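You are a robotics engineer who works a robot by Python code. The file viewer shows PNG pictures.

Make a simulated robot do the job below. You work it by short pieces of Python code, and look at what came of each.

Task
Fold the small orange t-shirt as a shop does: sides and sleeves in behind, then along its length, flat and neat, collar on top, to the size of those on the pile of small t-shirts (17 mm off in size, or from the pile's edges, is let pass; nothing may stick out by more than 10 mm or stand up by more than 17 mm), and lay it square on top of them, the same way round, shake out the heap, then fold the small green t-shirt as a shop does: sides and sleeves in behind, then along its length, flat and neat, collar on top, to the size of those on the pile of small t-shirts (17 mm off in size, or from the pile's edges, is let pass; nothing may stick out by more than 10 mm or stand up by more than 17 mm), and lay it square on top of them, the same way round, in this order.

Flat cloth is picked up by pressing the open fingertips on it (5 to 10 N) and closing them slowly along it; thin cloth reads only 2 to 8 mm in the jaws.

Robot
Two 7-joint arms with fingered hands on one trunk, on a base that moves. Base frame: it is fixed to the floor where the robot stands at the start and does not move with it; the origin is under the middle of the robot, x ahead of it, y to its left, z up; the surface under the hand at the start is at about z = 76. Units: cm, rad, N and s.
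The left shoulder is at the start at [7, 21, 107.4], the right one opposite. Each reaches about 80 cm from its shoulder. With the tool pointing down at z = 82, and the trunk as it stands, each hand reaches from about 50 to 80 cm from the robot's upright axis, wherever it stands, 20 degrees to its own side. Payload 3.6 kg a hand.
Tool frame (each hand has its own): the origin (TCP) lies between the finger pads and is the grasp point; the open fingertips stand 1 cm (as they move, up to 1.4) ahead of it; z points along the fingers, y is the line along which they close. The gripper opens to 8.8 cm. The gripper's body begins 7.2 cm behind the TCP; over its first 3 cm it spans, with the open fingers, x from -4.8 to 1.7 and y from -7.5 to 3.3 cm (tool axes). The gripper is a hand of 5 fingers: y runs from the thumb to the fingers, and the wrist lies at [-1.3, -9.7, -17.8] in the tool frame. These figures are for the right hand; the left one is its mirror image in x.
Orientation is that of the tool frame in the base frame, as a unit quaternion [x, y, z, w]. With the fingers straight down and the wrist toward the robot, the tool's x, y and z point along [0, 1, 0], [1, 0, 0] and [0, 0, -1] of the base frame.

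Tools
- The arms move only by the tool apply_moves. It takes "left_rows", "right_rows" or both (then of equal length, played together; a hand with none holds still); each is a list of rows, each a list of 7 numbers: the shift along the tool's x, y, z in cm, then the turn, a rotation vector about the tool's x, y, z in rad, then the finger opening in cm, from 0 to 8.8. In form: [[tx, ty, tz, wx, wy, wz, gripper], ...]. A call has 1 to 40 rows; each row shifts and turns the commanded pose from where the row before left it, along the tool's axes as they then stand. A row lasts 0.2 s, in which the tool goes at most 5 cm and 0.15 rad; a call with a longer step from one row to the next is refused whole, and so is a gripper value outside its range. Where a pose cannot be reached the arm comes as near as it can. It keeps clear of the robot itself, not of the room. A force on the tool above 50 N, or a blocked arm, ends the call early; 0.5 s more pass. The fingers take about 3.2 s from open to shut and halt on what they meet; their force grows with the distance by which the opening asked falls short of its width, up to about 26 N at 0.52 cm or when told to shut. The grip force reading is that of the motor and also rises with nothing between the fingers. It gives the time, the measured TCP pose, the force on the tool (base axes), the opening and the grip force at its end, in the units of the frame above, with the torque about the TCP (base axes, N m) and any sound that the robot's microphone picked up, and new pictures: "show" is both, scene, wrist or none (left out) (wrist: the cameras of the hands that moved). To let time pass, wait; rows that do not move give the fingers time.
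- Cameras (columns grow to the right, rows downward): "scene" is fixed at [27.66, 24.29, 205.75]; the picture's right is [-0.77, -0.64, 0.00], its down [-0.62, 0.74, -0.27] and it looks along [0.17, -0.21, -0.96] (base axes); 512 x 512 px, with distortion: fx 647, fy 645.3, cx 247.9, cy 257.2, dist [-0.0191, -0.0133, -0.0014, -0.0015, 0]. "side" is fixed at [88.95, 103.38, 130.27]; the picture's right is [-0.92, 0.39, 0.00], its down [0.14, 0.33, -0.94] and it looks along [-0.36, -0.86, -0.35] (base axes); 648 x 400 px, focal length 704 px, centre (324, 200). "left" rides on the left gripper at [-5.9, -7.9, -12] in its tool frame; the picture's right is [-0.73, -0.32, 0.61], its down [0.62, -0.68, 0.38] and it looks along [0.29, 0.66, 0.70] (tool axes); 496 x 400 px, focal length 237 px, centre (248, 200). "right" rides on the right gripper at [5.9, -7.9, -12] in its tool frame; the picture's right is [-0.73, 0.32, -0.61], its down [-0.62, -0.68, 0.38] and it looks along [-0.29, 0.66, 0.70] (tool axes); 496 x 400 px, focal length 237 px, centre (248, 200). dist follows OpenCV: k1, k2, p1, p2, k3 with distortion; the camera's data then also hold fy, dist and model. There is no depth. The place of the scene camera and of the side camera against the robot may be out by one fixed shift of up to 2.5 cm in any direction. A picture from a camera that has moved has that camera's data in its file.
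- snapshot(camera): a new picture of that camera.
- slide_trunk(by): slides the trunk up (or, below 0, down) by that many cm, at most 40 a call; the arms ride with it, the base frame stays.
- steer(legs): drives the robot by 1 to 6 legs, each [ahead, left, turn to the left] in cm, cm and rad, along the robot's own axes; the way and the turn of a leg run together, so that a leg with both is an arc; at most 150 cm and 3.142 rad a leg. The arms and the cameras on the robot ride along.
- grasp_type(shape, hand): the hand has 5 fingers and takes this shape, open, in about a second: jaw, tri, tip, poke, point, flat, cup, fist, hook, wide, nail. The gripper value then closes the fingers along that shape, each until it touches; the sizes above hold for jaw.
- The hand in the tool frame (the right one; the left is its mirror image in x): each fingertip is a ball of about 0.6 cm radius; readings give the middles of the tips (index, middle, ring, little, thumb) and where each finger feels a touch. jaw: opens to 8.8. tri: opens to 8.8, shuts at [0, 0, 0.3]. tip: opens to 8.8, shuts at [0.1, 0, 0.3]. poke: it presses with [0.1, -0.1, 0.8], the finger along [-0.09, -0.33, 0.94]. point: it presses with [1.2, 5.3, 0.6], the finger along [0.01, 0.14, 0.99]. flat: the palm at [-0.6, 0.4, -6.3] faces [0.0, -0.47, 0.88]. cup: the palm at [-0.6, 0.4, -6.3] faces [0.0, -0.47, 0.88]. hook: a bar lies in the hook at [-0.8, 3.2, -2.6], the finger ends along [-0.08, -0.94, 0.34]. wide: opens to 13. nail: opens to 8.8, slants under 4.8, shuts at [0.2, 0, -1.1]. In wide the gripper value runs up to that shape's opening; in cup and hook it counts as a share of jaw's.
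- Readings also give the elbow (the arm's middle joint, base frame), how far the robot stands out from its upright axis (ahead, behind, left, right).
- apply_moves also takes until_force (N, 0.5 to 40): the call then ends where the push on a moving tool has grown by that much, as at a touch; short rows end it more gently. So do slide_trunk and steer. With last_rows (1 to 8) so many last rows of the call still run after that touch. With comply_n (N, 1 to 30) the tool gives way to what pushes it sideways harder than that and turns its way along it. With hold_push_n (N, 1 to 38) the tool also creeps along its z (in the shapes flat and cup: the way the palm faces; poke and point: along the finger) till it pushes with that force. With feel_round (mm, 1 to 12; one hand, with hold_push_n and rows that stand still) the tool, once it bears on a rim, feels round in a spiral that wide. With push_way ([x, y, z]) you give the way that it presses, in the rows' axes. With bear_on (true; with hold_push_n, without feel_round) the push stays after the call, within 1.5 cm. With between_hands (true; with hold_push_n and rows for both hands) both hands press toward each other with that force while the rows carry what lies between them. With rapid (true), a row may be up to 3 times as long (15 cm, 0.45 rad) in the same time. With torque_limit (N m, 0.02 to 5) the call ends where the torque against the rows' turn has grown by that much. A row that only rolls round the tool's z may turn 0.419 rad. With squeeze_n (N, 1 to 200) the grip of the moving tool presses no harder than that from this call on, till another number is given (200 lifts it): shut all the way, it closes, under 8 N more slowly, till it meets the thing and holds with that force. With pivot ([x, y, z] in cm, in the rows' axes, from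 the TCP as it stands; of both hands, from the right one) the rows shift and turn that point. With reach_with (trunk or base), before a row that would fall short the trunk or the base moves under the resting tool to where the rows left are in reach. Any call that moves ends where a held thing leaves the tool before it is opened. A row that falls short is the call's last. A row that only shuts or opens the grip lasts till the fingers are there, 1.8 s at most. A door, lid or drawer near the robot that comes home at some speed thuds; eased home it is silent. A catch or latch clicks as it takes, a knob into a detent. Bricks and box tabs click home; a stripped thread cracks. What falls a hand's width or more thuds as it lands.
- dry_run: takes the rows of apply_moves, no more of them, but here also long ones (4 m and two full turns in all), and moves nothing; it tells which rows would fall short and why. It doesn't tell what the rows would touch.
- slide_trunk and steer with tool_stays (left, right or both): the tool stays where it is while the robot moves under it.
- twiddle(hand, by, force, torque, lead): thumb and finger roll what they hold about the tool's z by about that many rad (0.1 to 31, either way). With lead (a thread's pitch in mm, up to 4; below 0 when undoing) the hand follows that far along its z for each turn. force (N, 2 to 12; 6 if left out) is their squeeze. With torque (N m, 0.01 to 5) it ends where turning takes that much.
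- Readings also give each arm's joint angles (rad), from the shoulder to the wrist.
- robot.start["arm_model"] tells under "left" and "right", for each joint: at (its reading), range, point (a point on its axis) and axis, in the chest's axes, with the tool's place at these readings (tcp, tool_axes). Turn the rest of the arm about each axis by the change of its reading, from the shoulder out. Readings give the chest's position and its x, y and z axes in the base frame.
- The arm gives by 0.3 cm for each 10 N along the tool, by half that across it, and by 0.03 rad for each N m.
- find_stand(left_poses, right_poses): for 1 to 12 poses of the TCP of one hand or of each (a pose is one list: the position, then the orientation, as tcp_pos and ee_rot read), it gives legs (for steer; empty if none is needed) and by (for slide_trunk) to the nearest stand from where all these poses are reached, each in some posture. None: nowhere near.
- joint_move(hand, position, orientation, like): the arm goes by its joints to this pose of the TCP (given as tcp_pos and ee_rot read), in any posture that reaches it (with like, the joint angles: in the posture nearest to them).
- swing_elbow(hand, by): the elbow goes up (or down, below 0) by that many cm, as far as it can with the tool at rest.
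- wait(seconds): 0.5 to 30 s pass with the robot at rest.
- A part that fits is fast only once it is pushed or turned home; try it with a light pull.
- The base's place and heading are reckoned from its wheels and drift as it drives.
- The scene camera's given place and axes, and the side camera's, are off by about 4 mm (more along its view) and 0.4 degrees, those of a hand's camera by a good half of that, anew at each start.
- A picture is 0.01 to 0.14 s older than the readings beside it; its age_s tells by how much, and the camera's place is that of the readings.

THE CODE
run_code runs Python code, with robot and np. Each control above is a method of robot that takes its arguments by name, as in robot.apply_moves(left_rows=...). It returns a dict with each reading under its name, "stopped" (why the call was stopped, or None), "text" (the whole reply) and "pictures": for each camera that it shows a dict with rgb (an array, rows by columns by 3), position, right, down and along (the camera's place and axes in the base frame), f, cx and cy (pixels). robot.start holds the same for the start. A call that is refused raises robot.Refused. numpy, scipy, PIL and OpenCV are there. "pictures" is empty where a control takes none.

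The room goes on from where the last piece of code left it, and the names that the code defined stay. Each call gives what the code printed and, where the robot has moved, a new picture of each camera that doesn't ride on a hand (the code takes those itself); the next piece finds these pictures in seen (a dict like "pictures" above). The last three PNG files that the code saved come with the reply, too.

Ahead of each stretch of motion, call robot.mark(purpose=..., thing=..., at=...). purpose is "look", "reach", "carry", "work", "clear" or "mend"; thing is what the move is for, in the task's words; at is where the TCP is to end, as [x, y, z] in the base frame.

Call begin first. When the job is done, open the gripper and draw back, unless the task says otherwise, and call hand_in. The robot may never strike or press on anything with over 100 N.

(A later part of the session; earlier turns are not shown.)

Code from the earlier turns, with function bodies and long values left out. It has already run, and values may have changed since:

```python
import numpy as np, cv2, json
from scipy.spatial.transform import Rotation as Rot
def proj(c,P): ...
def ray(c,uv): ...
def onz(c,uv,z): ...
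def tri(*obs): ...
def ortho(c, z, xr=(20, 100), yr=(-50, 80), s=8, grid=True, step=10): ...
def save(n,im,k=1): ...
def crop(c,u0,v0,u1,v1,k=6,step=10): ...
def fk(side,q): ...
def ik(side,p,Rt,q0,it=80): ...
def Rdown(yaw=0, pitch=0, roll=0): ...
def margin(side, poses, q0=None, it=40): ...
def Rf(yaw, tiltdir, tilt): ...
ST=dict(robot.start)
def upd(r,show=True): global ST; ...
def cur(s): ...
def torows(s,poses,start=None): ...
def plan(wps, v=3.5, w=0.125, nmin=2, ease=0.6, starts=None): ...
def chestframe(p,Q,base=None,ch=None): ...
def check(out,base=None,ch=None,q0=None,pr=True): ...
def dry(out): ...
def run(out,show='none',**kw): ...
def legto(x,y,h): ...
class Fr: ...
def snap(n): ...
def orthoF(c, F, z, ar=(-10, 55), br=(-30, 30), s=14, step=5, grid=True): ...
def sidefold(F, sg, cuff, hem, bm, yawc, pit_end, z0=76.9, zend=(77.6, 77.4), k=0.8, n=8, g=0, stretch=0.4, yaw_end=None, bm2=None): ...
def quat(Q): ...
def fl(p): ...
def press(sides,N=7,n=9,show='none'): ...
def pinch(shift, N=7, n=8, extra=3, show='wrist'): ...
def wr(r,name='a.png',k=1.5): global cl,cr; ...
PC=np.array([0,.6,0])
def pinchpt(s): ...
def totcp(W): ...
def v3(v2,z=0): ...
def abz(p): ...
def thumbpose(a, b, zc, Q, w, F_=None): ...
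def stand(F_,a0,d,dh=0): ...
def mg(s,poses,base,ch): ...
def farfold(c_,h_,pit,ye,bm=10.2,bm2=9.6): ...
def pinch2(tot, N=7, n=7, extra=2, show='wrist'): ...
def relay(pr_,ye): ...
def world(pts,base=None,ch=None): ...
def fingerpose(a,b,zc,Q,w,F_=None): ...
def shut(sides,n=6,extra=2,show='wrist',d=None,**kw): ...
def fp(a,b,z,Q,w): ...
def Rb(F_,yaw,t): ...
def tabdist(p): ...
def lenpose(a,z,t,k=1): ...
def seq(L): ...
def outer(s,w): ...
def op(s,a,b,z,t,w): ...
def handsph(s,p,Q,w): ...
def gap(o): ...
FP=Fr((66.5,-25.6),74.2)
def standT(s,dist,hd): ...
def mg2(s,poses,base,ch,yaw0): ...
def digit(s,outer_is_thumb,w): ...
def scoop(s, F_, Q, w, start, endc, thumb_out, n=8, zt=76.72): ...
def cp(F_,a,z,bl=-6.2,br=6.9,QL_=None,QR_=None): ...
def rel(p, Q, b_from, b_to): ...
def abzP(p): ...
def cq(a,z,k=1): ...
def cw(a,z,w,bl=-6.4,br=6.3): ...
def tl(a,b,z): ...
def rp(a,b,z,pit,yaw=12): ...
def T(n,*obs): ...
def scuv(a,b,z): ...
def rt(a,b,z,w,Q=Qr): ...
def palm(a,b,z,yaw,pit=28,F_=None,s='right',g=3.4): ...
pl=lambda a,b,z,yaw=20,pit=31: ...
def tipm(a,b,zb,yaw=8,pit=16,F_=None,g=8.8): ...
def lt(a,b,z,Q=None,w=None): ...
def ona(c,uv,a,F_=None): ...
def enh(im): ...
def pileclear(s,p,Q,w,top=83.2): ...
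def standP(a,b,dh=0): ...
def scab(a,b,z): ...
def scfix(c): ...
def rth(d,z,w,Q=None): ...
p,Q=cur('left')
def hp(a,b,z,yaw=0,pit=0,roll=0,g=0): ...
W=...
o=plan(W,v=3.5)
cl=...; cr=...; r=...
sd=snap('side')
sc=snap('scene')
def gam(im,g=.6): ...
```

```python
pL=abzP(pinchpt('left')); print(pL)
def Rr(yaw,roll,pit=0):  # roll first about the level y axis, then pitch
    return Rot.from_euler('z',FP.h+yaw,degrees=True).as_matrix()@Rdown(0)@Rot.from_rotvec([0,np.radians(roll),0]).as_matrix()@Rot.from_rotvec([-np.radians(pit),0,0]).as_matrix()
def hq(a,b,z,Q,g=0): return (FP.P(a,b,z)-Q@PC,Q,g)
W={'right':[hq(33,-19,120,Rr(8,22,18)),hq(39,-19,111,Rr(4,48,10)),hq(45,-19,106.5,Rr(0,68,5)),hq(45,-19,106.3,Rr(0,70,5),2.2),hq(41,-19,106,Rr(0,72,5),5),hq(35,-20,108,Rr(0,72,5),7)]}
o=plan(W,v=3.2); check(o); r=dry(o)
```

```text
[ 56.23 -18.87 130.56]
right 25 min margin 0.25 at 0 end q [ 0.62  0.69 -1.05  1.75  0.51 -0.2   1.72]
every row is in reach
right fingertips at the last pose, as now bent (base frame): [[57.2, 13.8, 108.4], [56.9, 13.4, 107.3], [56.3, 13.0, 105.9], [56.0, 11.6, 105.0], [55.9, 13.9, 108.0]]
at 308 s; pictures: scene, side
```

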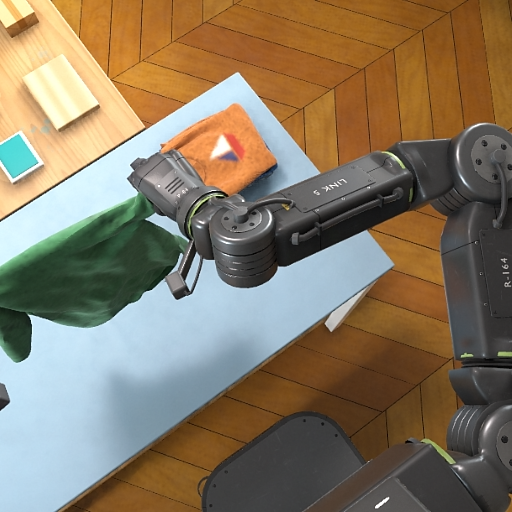

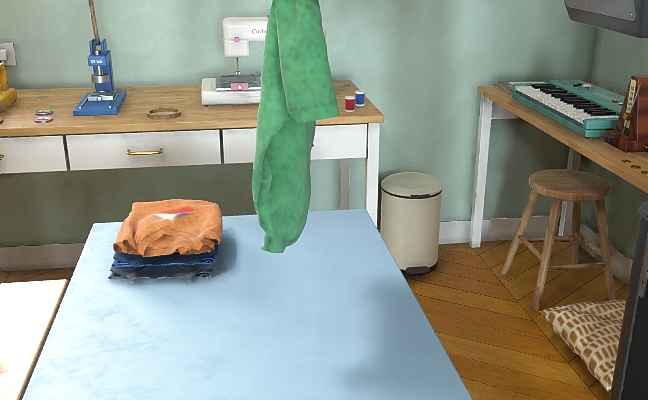

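```python
W={'right':[hq(34,-19,120.5,Rr(8,22,18)),hq(40,-19,111.5,Rr(4,48,10)),hq(46,-19,107.5,Rr(0,68,5)),hq(46,-19,107.3,Rr(0,70,5),2.2),hq(42,-19,107,Rr(0,72,5),5),hq(37,-20,109,Rr(0,72,5),7)]}
o=plan(W,v=3.2)
robot.mark(purpose='work',thing='heap (change the right grip from the cuff to the shoulder)',at=fl(o['right'][-1][0]))
r=run(o); r=upd(robot.wait(seconds=.8)); cl=snap('left'); cr=snap('right'); sc=snap('scene'); sd=snap('side')
save('a.png',gam(np.hstack([cl['rgb'],cr['rgb']]),.7),1.7); save('b.png',gam(crop(sc,0,150,260,400,4),.7)); save('c.png',crop(sd,205,0,385,300,3))
```

```text
t=313.2 stopped=None base=[3.92, 29.35, -0.271] chest=[4.35, 29.39, 134.88]
  left [63.17, 33.79, 130.46] F [0.6, -0.7, 1.7] w 0.57 gf 25.8 q [ 1.69  1.22 -1.49  2.09  1.05 -0.76  1.08]
  right [56.78, 15.71, 109.12] F [-0.7, 3.0, 0.0] w 7.25 gf 0.0 q [ 0.73  0.68 -1.17  1.77  0.15 -0.24  2.15]
t=314.4 stopped=None base=[3.92, 29.35, -0.271] chest=[4.36, 29.4, 134.88]
  left [63.16, 33.81, 130.45] F [0.5, -0.7, 1.7] w 0.57 gf 25.9 q [ 1.69  1.22 -1.49  2.09  1.05 -0.76  1.08]
  right [56.78, 15.72, 109.1] F [-0.8, 2.7, 0.0] w 7.25 gf 0.1 q [ 0.73  0.68 -1.17  1.77  0.15 -0.24  2.15]
at 315 s; pictures: scene, side, a.png, b.png, c.png
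```

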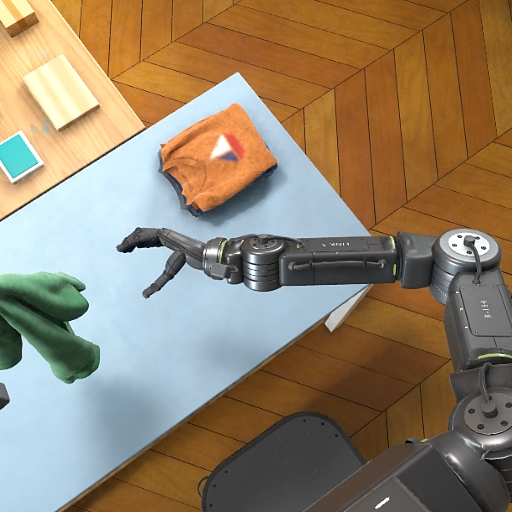

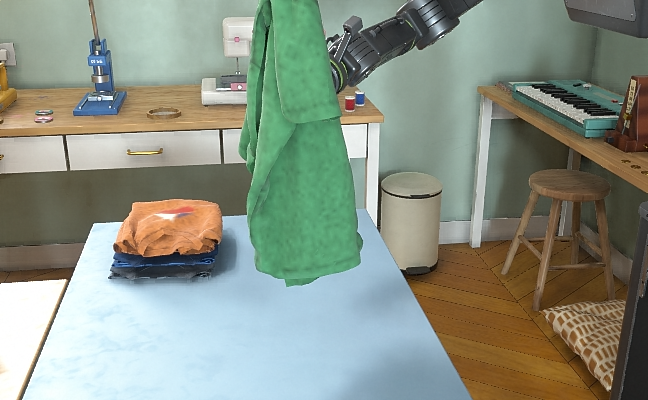

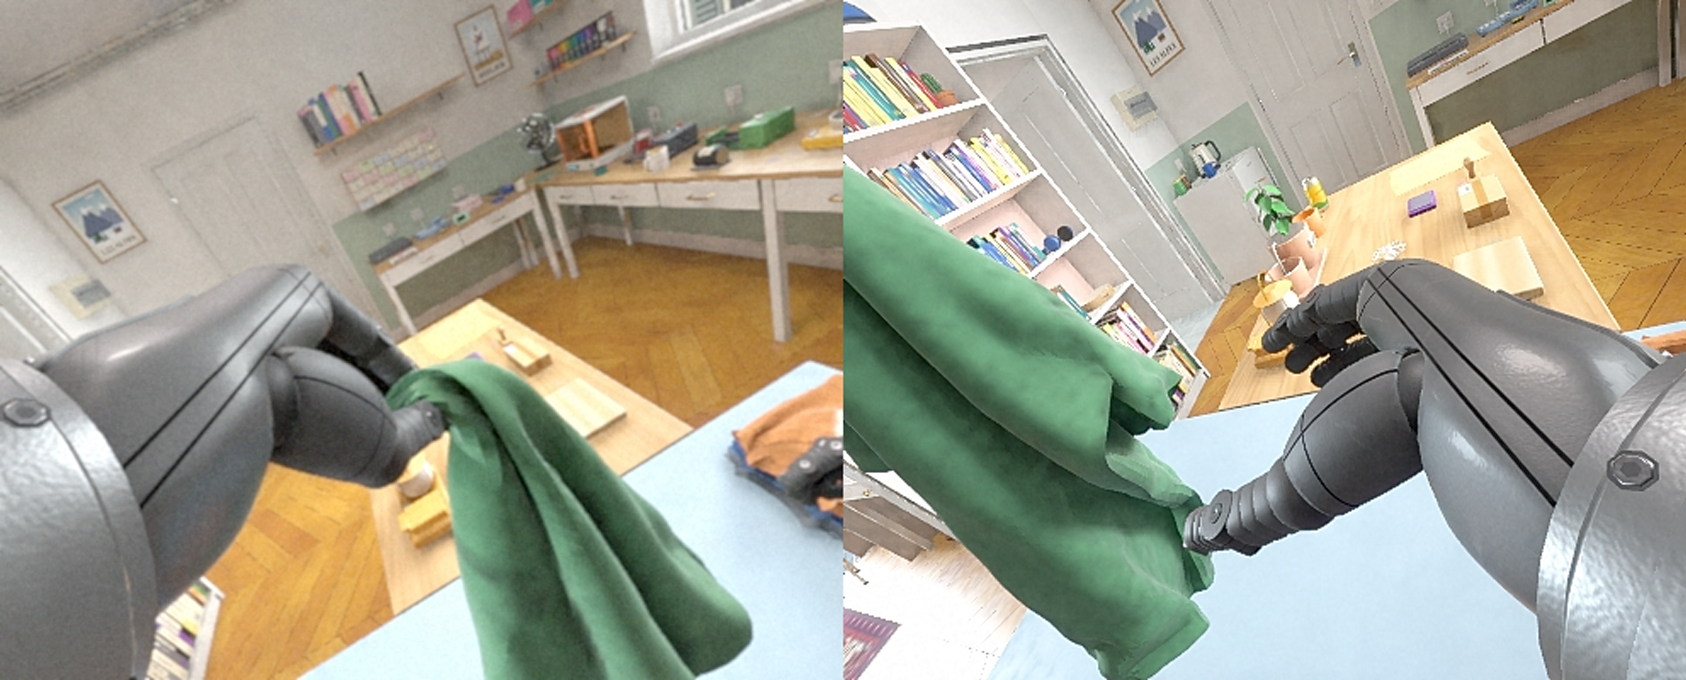

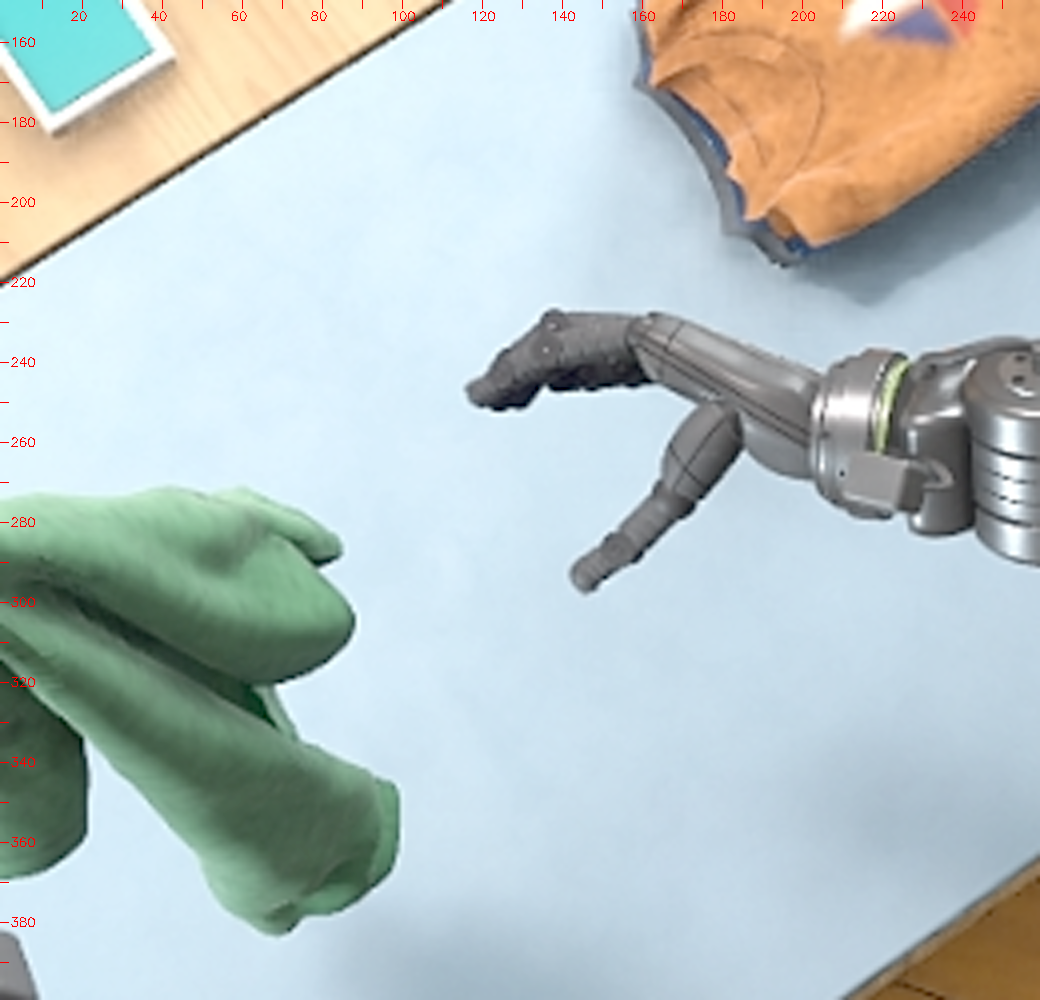

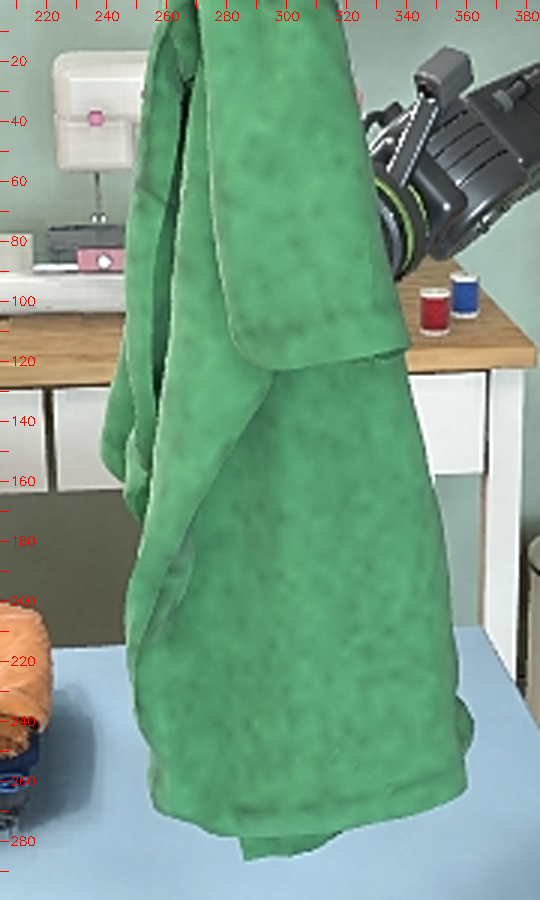

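```python
save('a.png',gam(crop(cr,100,170,230,320,8),.75)); save('b.png',enh(crop(sd,230,10,290,190,6))); save('c.png',gam(crop(sc,20,260,110,340,12),.75))
```

```text
at 315 s; pictures: a.png, b.png, c.png
```

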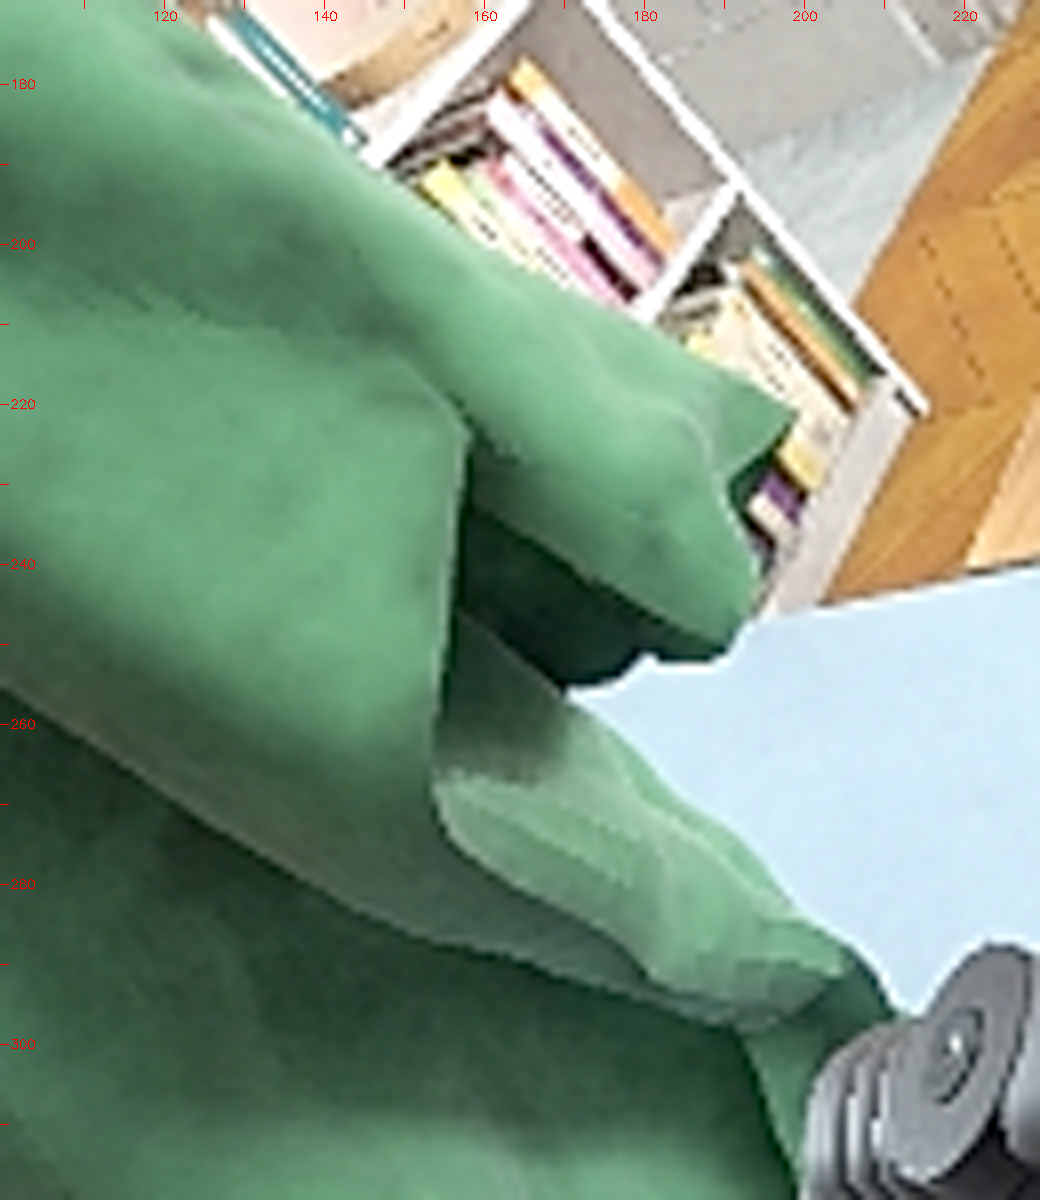

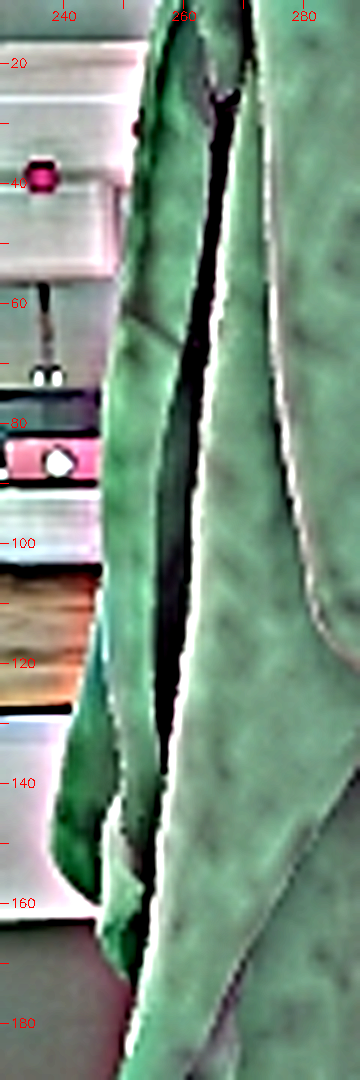

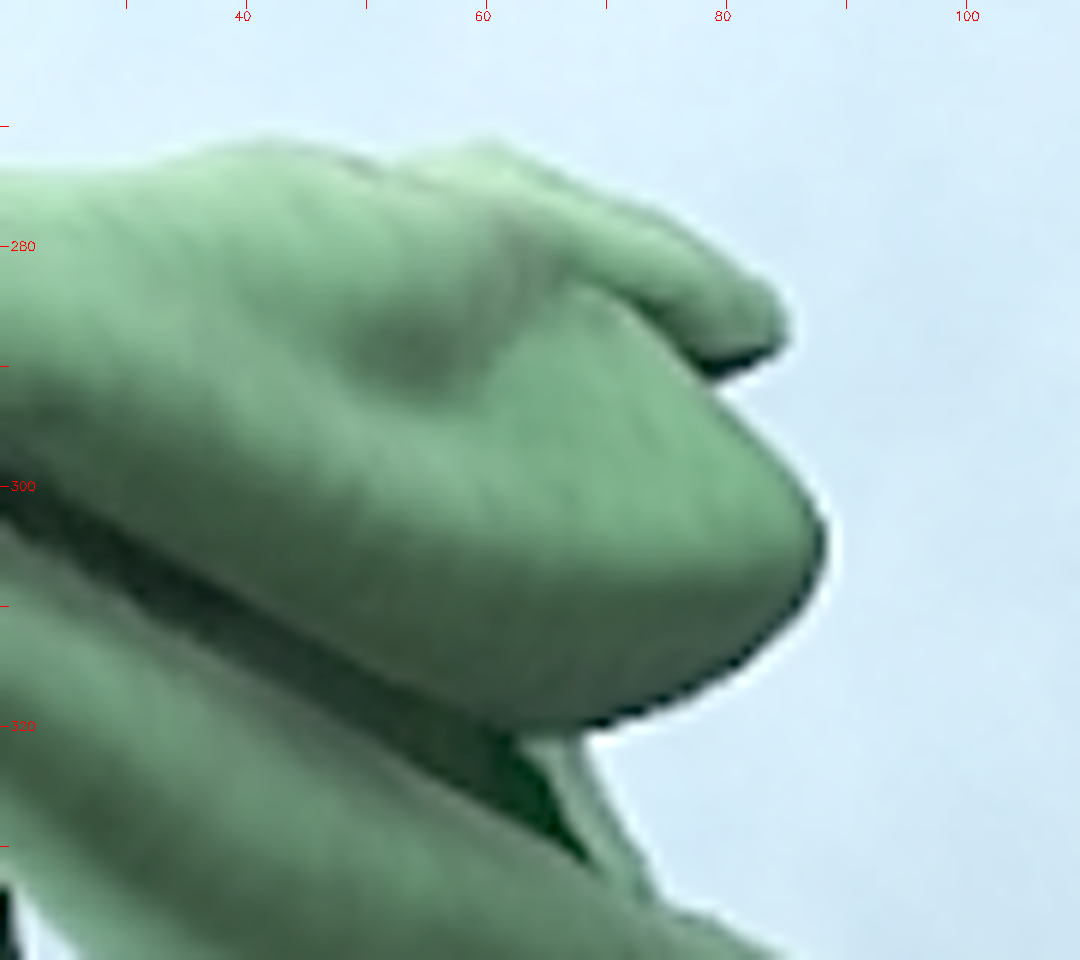

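```python
def sdfix(c,dz=1.3,da=0,db=0):
    c2=dict(c); c2['position']=np.array(c['position'])+[0,0,dz]+da*np.r_[FP.a[:2],0]+db*np.r_[FP.b[:2],0]; return c2
s2=scfix(sc); d2=sdfix(sd,1.3,0,-.3)
T('low corner',(cr,(191,250)),(s2,(84,287)))
T('low corner+side',(cr,(191,250)),(d2,(246,160)))
T('far apex',(cr,(198.5,220)),(s2,(60,271.5)))
T('far apex side',(cr,(198.5,220)),(d2,(238,152)))
T('Ct',(cr,(171,256)),(d2,(251,173)))
T('pit',(cr,(158,223)),(s2,(68,283)))
T('side bulge',(cr,(154,268)),(s2,(88,305)))
for n,uv in (('S1',(259.5,67)),('N1',(266,26)),('seam',(255,100)),('seam2',(255,130))):
    print(n,[ona(d2,uv,a).round(1) for a in (53,56)])
print('Ct2',[ona(d2,(340,116),a).round(1) for a in (56,60)], 'hem',[ona(d2,(287,285),a).round(1) for a in (50,55)])
```

```text
low corner [ 44.89 -18.21 107.25] [0.12 0.12]
low corner+side [ 48.31 -15.2  105.37] [0.9 0.9]
far apex [ 46.71 -13.77 107.1 ] [0.02 0.02]
far apex side [ 47.23 -13.46 106.72] [0.12 0.12]
Ct [ 51.81 -15.55 105.  ] [0.7 0.7]
pit [ 46.32 -17.63 110.81] [0.24 0.24]
side bulge [ 45.63 -21.49 109.03] [0. 0.]
S1 [array([ 53. , -16.3, 117.9]), array([ 56. , -16.2, 118.5])]
N1 [array([ 53. , -17.1, 122.3]), array([ 56. , -17. , 122.6])]
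seam [array([ 53. , -15.7, 114.3]), array([ 56. , -15.6, 115. ])]
seam2 [array([ 53. , -15.6, 110.9]), array([ 56. , -15.5, 111.7])]
Ct2 [array([ 56. , -24.8, 112.9]), array([ 60. , -24.2, 113.9])] hem [array([ 50. , -19. ,  89.6]), array([ 55. , -18.7,  92.2])]
at 315 s; pictures: none, as the robot has not moved
```

```python
Qg=Rr(22,122,0); tg_=FP.P(49.9,-14.8,107.3); zt=Qg[:,2]
def ap(d,w): return (tg_-zt*d,Qg,w)
W={'right':[hq(38.5,-16,104.5,Rr(10,95,2),5),ap(8,3.6),ap(4.3,3.0)]}
o=plan(W,v=2.6); check(o); r=dry(o)
if 'every row is in reach' in r['text']:
    robot.mark(purpose='reach',thing='small green t-shirt (top corner of the cuff)',at=fl(tg_))
    r=run(o,'both'); cr=r['pictures']['right']; sc=r['pictures']['scene']; sd=snap('side')
    save('a.png',gam(cr['rgb'],.7),2.4); save('b.png',gam(crop(sc,20,230,160,360,7),.75))
```

```text
right 12 min margin -5.82 at 9 end q [ 0.93 -0.06 -1.75  0.34  0.78  1.19  2.52]
right hand would fall short: row 7, 8, 9, 10 (row 7: the arm is stretched; short by 1.0 cm and 0.052 rad; the last pose is in reach with the trunk moved by -25.0 cm; with reach_with the robot looks for a place from which the rows are in reach)
right fingertips at the last pose, as now bent (base frame): [[70.4, 23.3, 105.7], [70.3, 24.0, 104.4], [70.2, 24.4, 103.1], [70.4, 24.0, 101.3], [62.1, 22.6, 105.2]]
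at 315 s; pictures: scene, side
```

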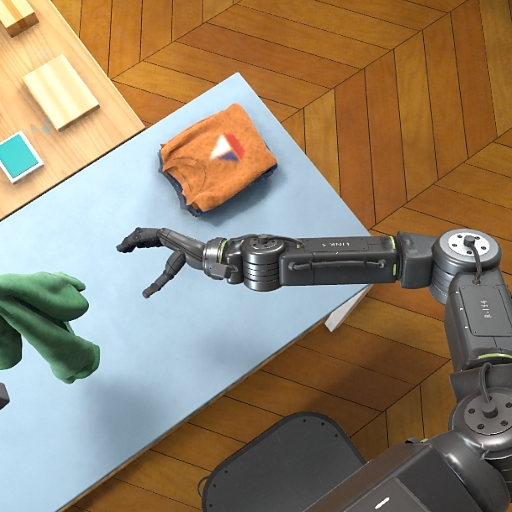

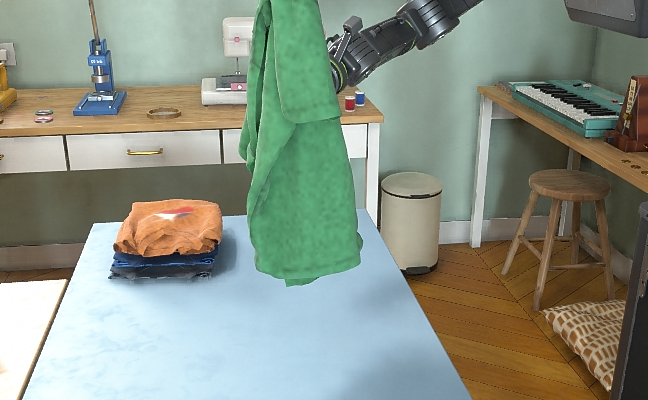

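```python
pl0,Ql0=cur('left')
def sh(da,db,dz): return np.r_[FP.a[:2]*da+FP.b[:2]*db,dz]
for S_ in ((-8,-6,8),(-10,-5,12),(-12,-3,14),(-6,-6,14)):
  for roll in (110,122):
    d_=sh(*S_); Qg=Rr(22,roll,0); zt=Qg[:,2]; t_=tg_+d_
    W={'right':[(t_-zt*13+[0,0,-1],Rr(10,95,2),5),(t_-zt*8,Qg,3.6),(t_,Qg,3)],'left':[(pl0+d_*.6,Ql0,0),(pl0+d_,Ql0,0),(pl0+d_,Ql0,0)]}
    o=plan(W,v=3); c=check(o,pr=False); r=robot.dry_run(**{s+'_rows':torows(s,o[s]) for s in o})
    print(S_,roll,[c[s][0].min().round(2) for s in c],np.round(c['right'][1],2),r['text'][:70].replace('\n',' '))
```

```text
(-8, -6, 8) 110 [np.float64(0.36), np.float64(0.27)] [ 1.14  0.43 -1.78  1.22  0.82  0.84  2.23] every row is in reach left fingertips at the last pose, as now bent (b
(-8, -6, 8) 122 [np.float64(0.22), np.float64(0.27)] [ 1.04  0.36 -1.71  1.12  0.86  0.99  2.29] every row is in reach left fingertips at the last pose, as now bent (b
(-10, -5, 12) 110 [np.float64(0.38), np.float64(0.36)] [ 1.25  0.5  -1.82  1.31  0.87  0.82  2.27] every row is in reach left fingertips at the last pose, as now bent (b
(-10, -5, 12) 122 [np.float64(0.26), np.float64(0.36)] [ 1.15  0.44 -1.76  1.23  0.93  0.96  2.3 ] every row is in reach left fingertips at the last pose, as now bent (b
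(-12, -3, 14) 110 [np.float64(0.33), np.float64(0.38)] [ 1.33  0.51 -1.88  1.26  0.88  0.87  2.35] every row is in reach left fingertips at the last pose, as now bent (b
(-12, -3, 14) 122 [np.float64(0.22), np.float64(0.39)] [ 1.22  0.46 -1.81  1.2   0.96  0.99  2.37] every row is in reach left fingertips at the last pose, as now bent (b
(-6, -6, 14) 110 [np.float64(0.51), np.float64(0.36)] [ 1.26  0.45 -1.77  1.38  0.93  0.71  2.19] every row is in reach left fingertips at the last pose, as now bent (b
(-6, -6, 14) 122 [np.float64(0.37), np.float64(0.37)] [ 1.16  0.39 -1.73  1.3   1.    0.86  2.21] every row is in reach left fingertips at the last pose, as now bent (b
at 315 s; pictures: scene, side
```

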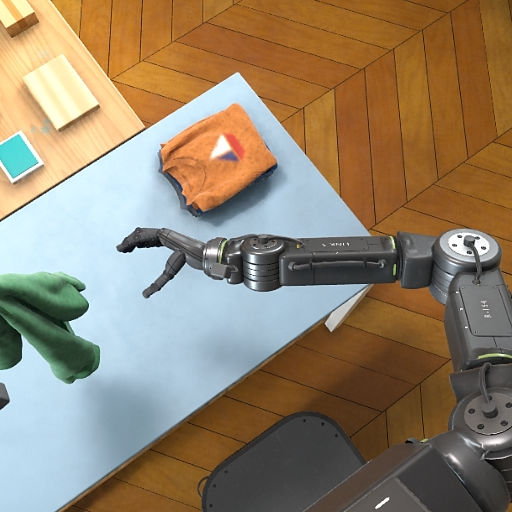

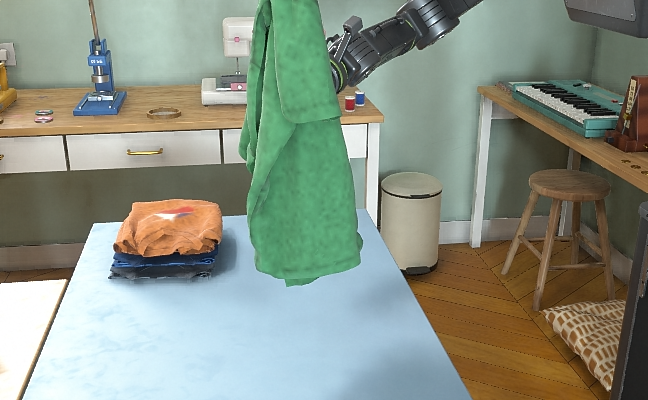

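```python
d_=sh(-6,-6,11); Qg=Rr(22,122,0); zt=Qg[:,2]; t_=tg_+d_
W={'right':[(t_-zt*12+[0,0,0],Rr(12,100,2),5),(t_-zt*9,Qg,3.6),(t_-zt*4.5,Qg,3)],'left':[(pl0+d_*.6,Ql0,0),(pl0+d_,Ql0,0),(pl0+d_,Ql0,0)]}
o=plan(W,v=2.2); print(gap(o).min()); r=dry(o)
if 'every row is in reach' in r['text']:
    robot.mark(purpose='reach',thing='small green t-shirt (top corner of the cuff)',at=fl(t_))
    r=run(o,'both'); cr=snap('right'); sc=snap('scene'); sd=snap('side')
    save('a.png',gam(cr['rgb'],.7),2.4); save('b.png',gam(crop(sc,20,230,220,400,5),.75)); save('c.png',crop(sd,225,0,405,200,4))
```

```text
25.85925017149914
every row is in reach
left fingertips at the last pose, as now bent (base frame): [[56.7, 29.2, 141.7], [56.9, 30.1, 141.3], [57.1, 31.4, 140.8], [57.5, 32.9, 141.5], [55.6, 29.5, 141.7]]
right fingertips at the last pose, as now bent (base frame): [[62.9, 19.0, 116.6], [62.9, 19.7, 115.3], [62.8, 20.1, 114.0], [63.0, 19.7, 112.2], [54.7, 18.3, 116.1]]
t=318.7 stopped=None base=[3.92, 29.35, -0.271] chest=[4.39, 29.4, 134.88]
  left [55.63, 29.68, 141.48] F [1.2, -0.7, 1.4] w 0.57 gf 26.4 q [ 1.92  1.09 -1.31  2.19  1.23 -1.12  1.22]
  right [58.94, 18.44, 115.92] F [-1.9, 3.7, -2.3] w 2.96 gf 0.1 q [ 0.87  0.37 -1.32  1.09  0.43  0.89  2.53]
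at 321 s; pictures: scene, side, a.png, b.png, c.png
```

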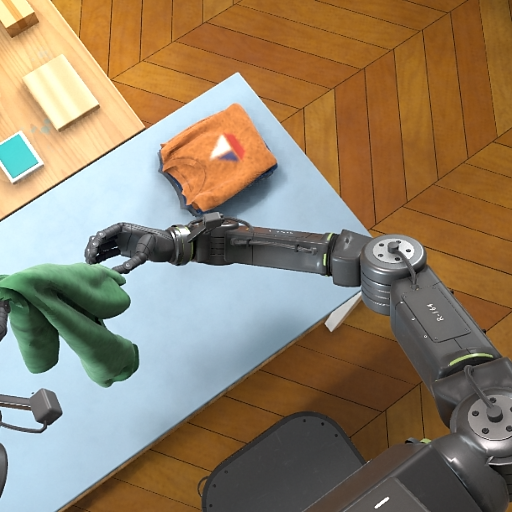

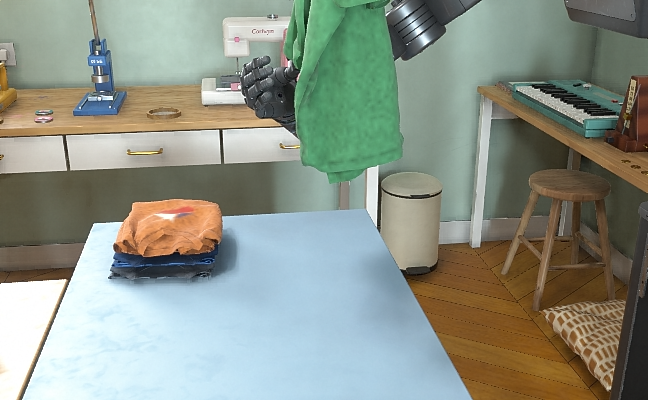

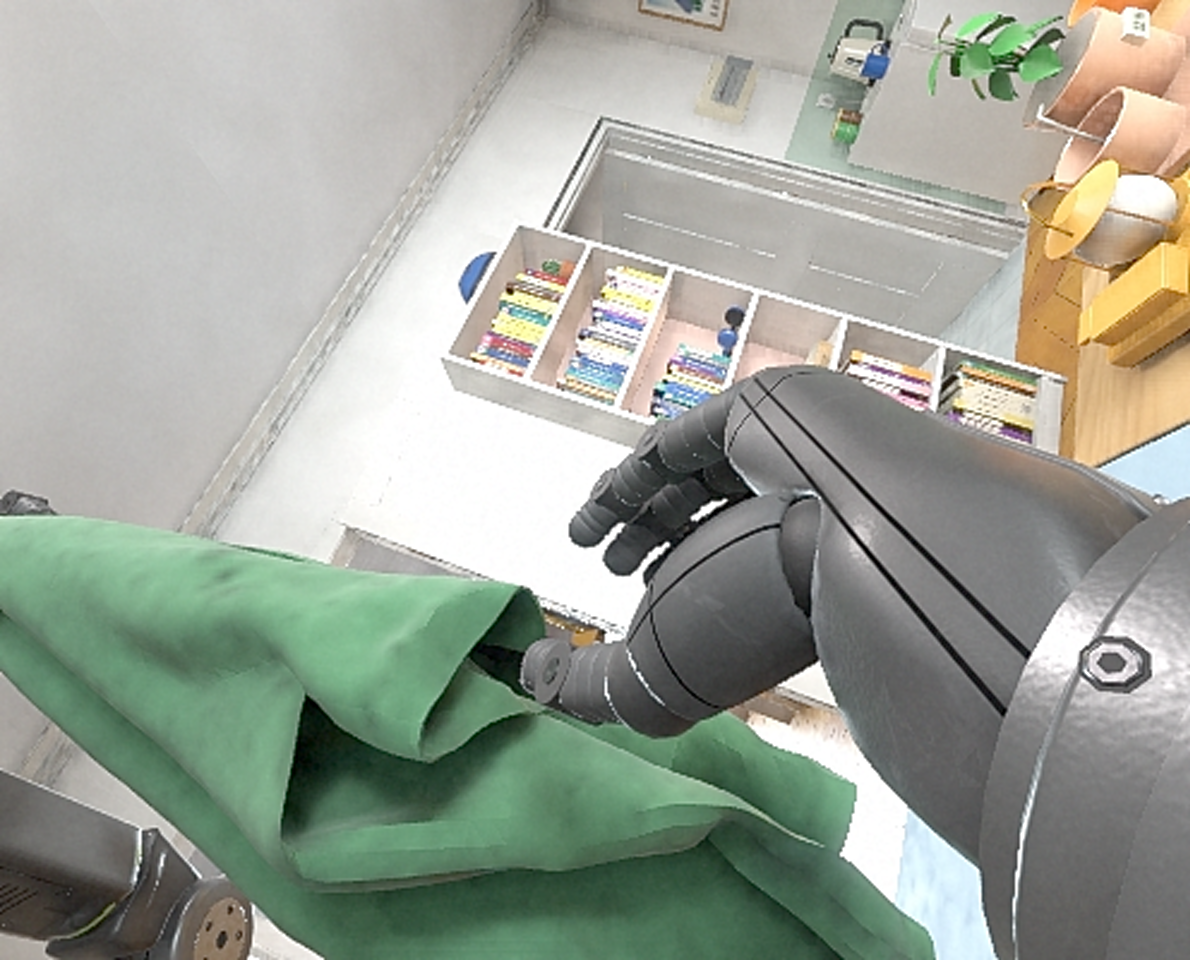

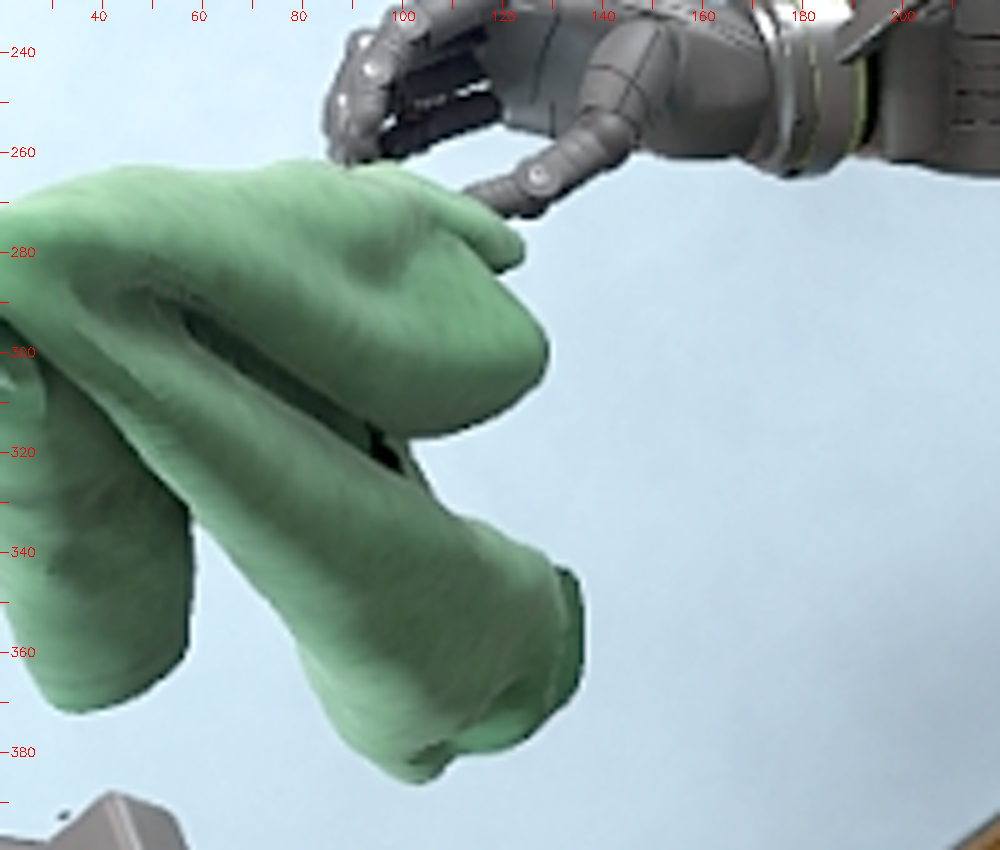

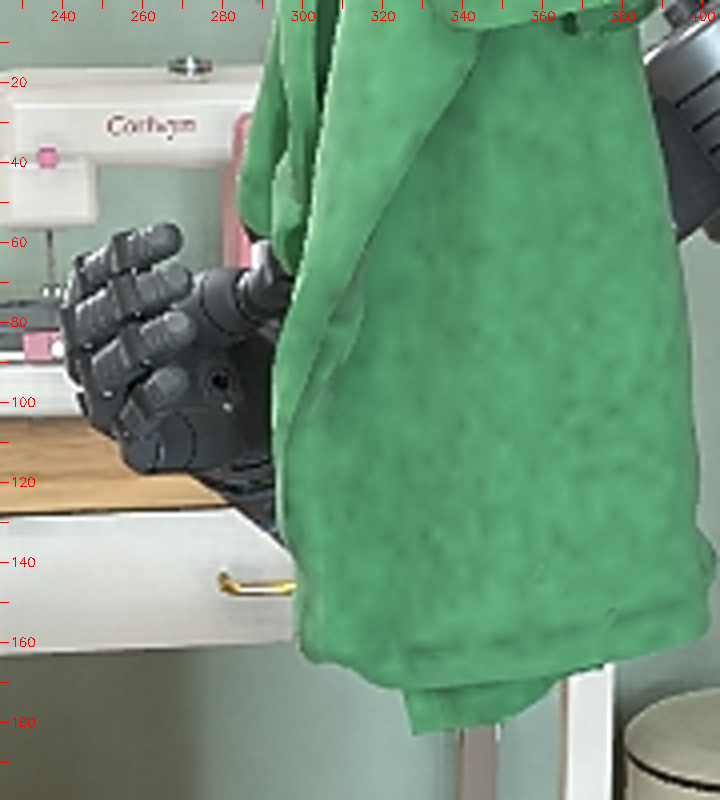

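```python
import inspect
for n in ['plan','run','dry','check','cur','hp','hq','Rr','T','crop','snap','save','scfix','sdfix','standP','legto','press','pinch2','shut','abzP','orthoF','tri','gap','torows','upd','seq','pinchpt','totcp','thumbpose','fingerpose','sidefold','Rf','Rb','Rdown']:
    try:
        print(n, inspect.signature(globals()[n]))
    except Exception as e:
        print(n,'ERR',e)
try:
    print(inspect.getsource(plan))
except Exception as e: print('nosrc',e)
print(ST.keys())
print([k for k in dir(FP) if not k.startswith('__')])
```

```text
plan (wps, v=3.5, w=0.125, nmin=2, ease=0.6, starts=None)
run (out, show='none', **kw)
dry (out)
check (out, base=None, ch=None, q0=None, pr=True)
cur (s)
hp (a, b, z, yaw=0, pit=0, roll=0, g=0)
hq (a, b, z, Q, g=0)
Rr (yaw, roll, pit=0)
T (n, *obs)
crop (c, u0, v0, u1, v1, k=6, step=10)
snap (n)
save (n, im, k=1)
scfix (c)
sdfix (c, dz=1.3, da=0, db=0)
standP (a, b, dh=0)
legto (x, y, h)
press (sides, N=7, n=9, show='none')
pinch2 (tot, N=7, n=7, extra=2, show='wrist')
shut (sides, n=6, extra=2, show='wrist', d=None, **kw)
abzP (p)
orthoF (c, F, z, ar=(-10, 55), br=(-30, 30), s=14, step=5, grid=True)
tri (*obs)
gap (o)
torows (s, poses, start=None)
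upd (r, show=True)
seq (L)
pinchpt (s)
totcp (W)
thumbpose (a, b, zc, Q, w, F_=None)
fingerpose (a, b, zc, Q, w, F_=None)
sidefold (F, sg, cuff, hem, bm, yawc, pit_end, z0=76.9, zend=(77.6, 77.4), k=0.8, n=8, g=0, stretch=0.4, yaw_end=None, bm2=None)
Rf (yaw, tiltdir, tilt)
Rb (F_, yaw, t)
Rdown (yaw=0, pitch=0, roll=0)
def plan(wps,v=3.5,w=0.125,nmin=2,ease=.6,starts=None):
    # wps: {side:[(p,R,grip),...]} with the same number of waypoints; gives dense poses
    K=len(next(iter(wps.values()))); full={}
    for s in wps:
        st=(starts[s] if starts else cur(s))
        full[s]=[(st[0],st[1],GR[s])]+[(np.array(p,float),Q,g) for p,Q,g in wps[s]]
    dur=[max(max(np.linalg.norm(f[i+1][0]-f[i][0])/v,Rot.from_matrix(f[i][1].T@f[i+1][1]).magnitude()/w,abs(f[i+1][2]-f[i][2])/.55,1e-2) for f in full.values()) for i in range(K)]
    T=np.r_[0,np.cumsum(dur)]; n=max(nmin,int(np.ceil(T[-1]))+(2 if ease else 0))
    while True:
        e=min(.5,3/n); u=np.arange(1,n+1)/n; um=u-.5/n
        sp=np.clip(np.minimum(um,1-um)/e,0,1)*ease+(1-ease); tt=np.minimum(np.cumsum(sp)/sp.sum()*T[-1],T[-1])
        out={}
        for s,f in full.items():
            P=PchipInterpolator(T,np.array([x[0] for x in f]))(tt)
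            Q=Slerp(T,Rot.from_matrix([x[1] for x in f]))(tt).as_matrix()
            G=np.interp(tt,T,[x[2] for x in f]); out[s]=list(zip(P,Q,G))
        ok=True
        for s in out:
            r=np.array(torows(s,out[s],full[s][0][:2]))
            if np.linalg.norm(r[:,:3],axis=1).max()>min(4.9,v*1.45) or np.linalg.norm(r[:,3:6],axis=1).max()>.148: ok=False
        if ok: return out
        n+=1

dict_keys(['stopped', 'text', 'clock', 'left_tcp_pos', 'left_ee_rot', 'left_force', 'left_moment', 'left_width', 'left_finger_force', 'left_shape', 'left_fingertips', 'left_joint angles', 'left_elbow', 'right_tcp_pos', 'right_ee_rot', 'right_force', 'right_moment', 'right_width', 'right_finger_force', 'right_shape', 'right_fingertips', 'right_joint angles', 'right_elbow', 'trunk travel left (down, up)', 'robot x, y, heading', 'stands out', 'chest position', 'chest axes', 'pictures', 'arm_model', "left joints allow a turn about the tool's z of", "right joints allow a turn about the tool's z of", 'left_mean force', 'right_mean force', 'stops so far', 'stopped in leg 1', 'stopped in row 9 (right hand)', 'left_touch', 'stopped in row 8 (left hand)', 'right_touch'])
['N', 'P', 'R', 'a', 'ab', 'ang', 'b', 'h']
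at 321 s; pictures: none, as the robot has not moved
```

```python
sc=snap('scene'); sd=snap('side'); cr=snap('right'); cl=snap('left')
from PIL import Image
save('a1',sc['rgb'],2); save('a2',sd['rgb'],2)
save('a3',np.hstack([cr['rgb'],cl['rgb']]),2)
```

```text
Traceback (most recent call last):
  File "code149", line 3, in <module>
    save('a1',sc['rgb'],2); save('a2',sd['rgb'],2)
    ~~~~^^^^^^^^^^^^^^^^^^
  File "code2", line 44, in save
    Image.fromarray(im).save(n)
    ~~~~~~~~~~~~~~~~~~~~~~~~^^^
ValueError: unknown file extension:
at 321 s; pictures: none, as the robot has not moved
```

```python
save('a1.png',sc['rgb'],2); save('a2.png',sd['rgb'],2)
save('a3.png',np.hstack([cr['rgb'],cl['rgb']]),2)
```

```text
at 321 s; pictures: a1.png, a2.png, a3.png
```

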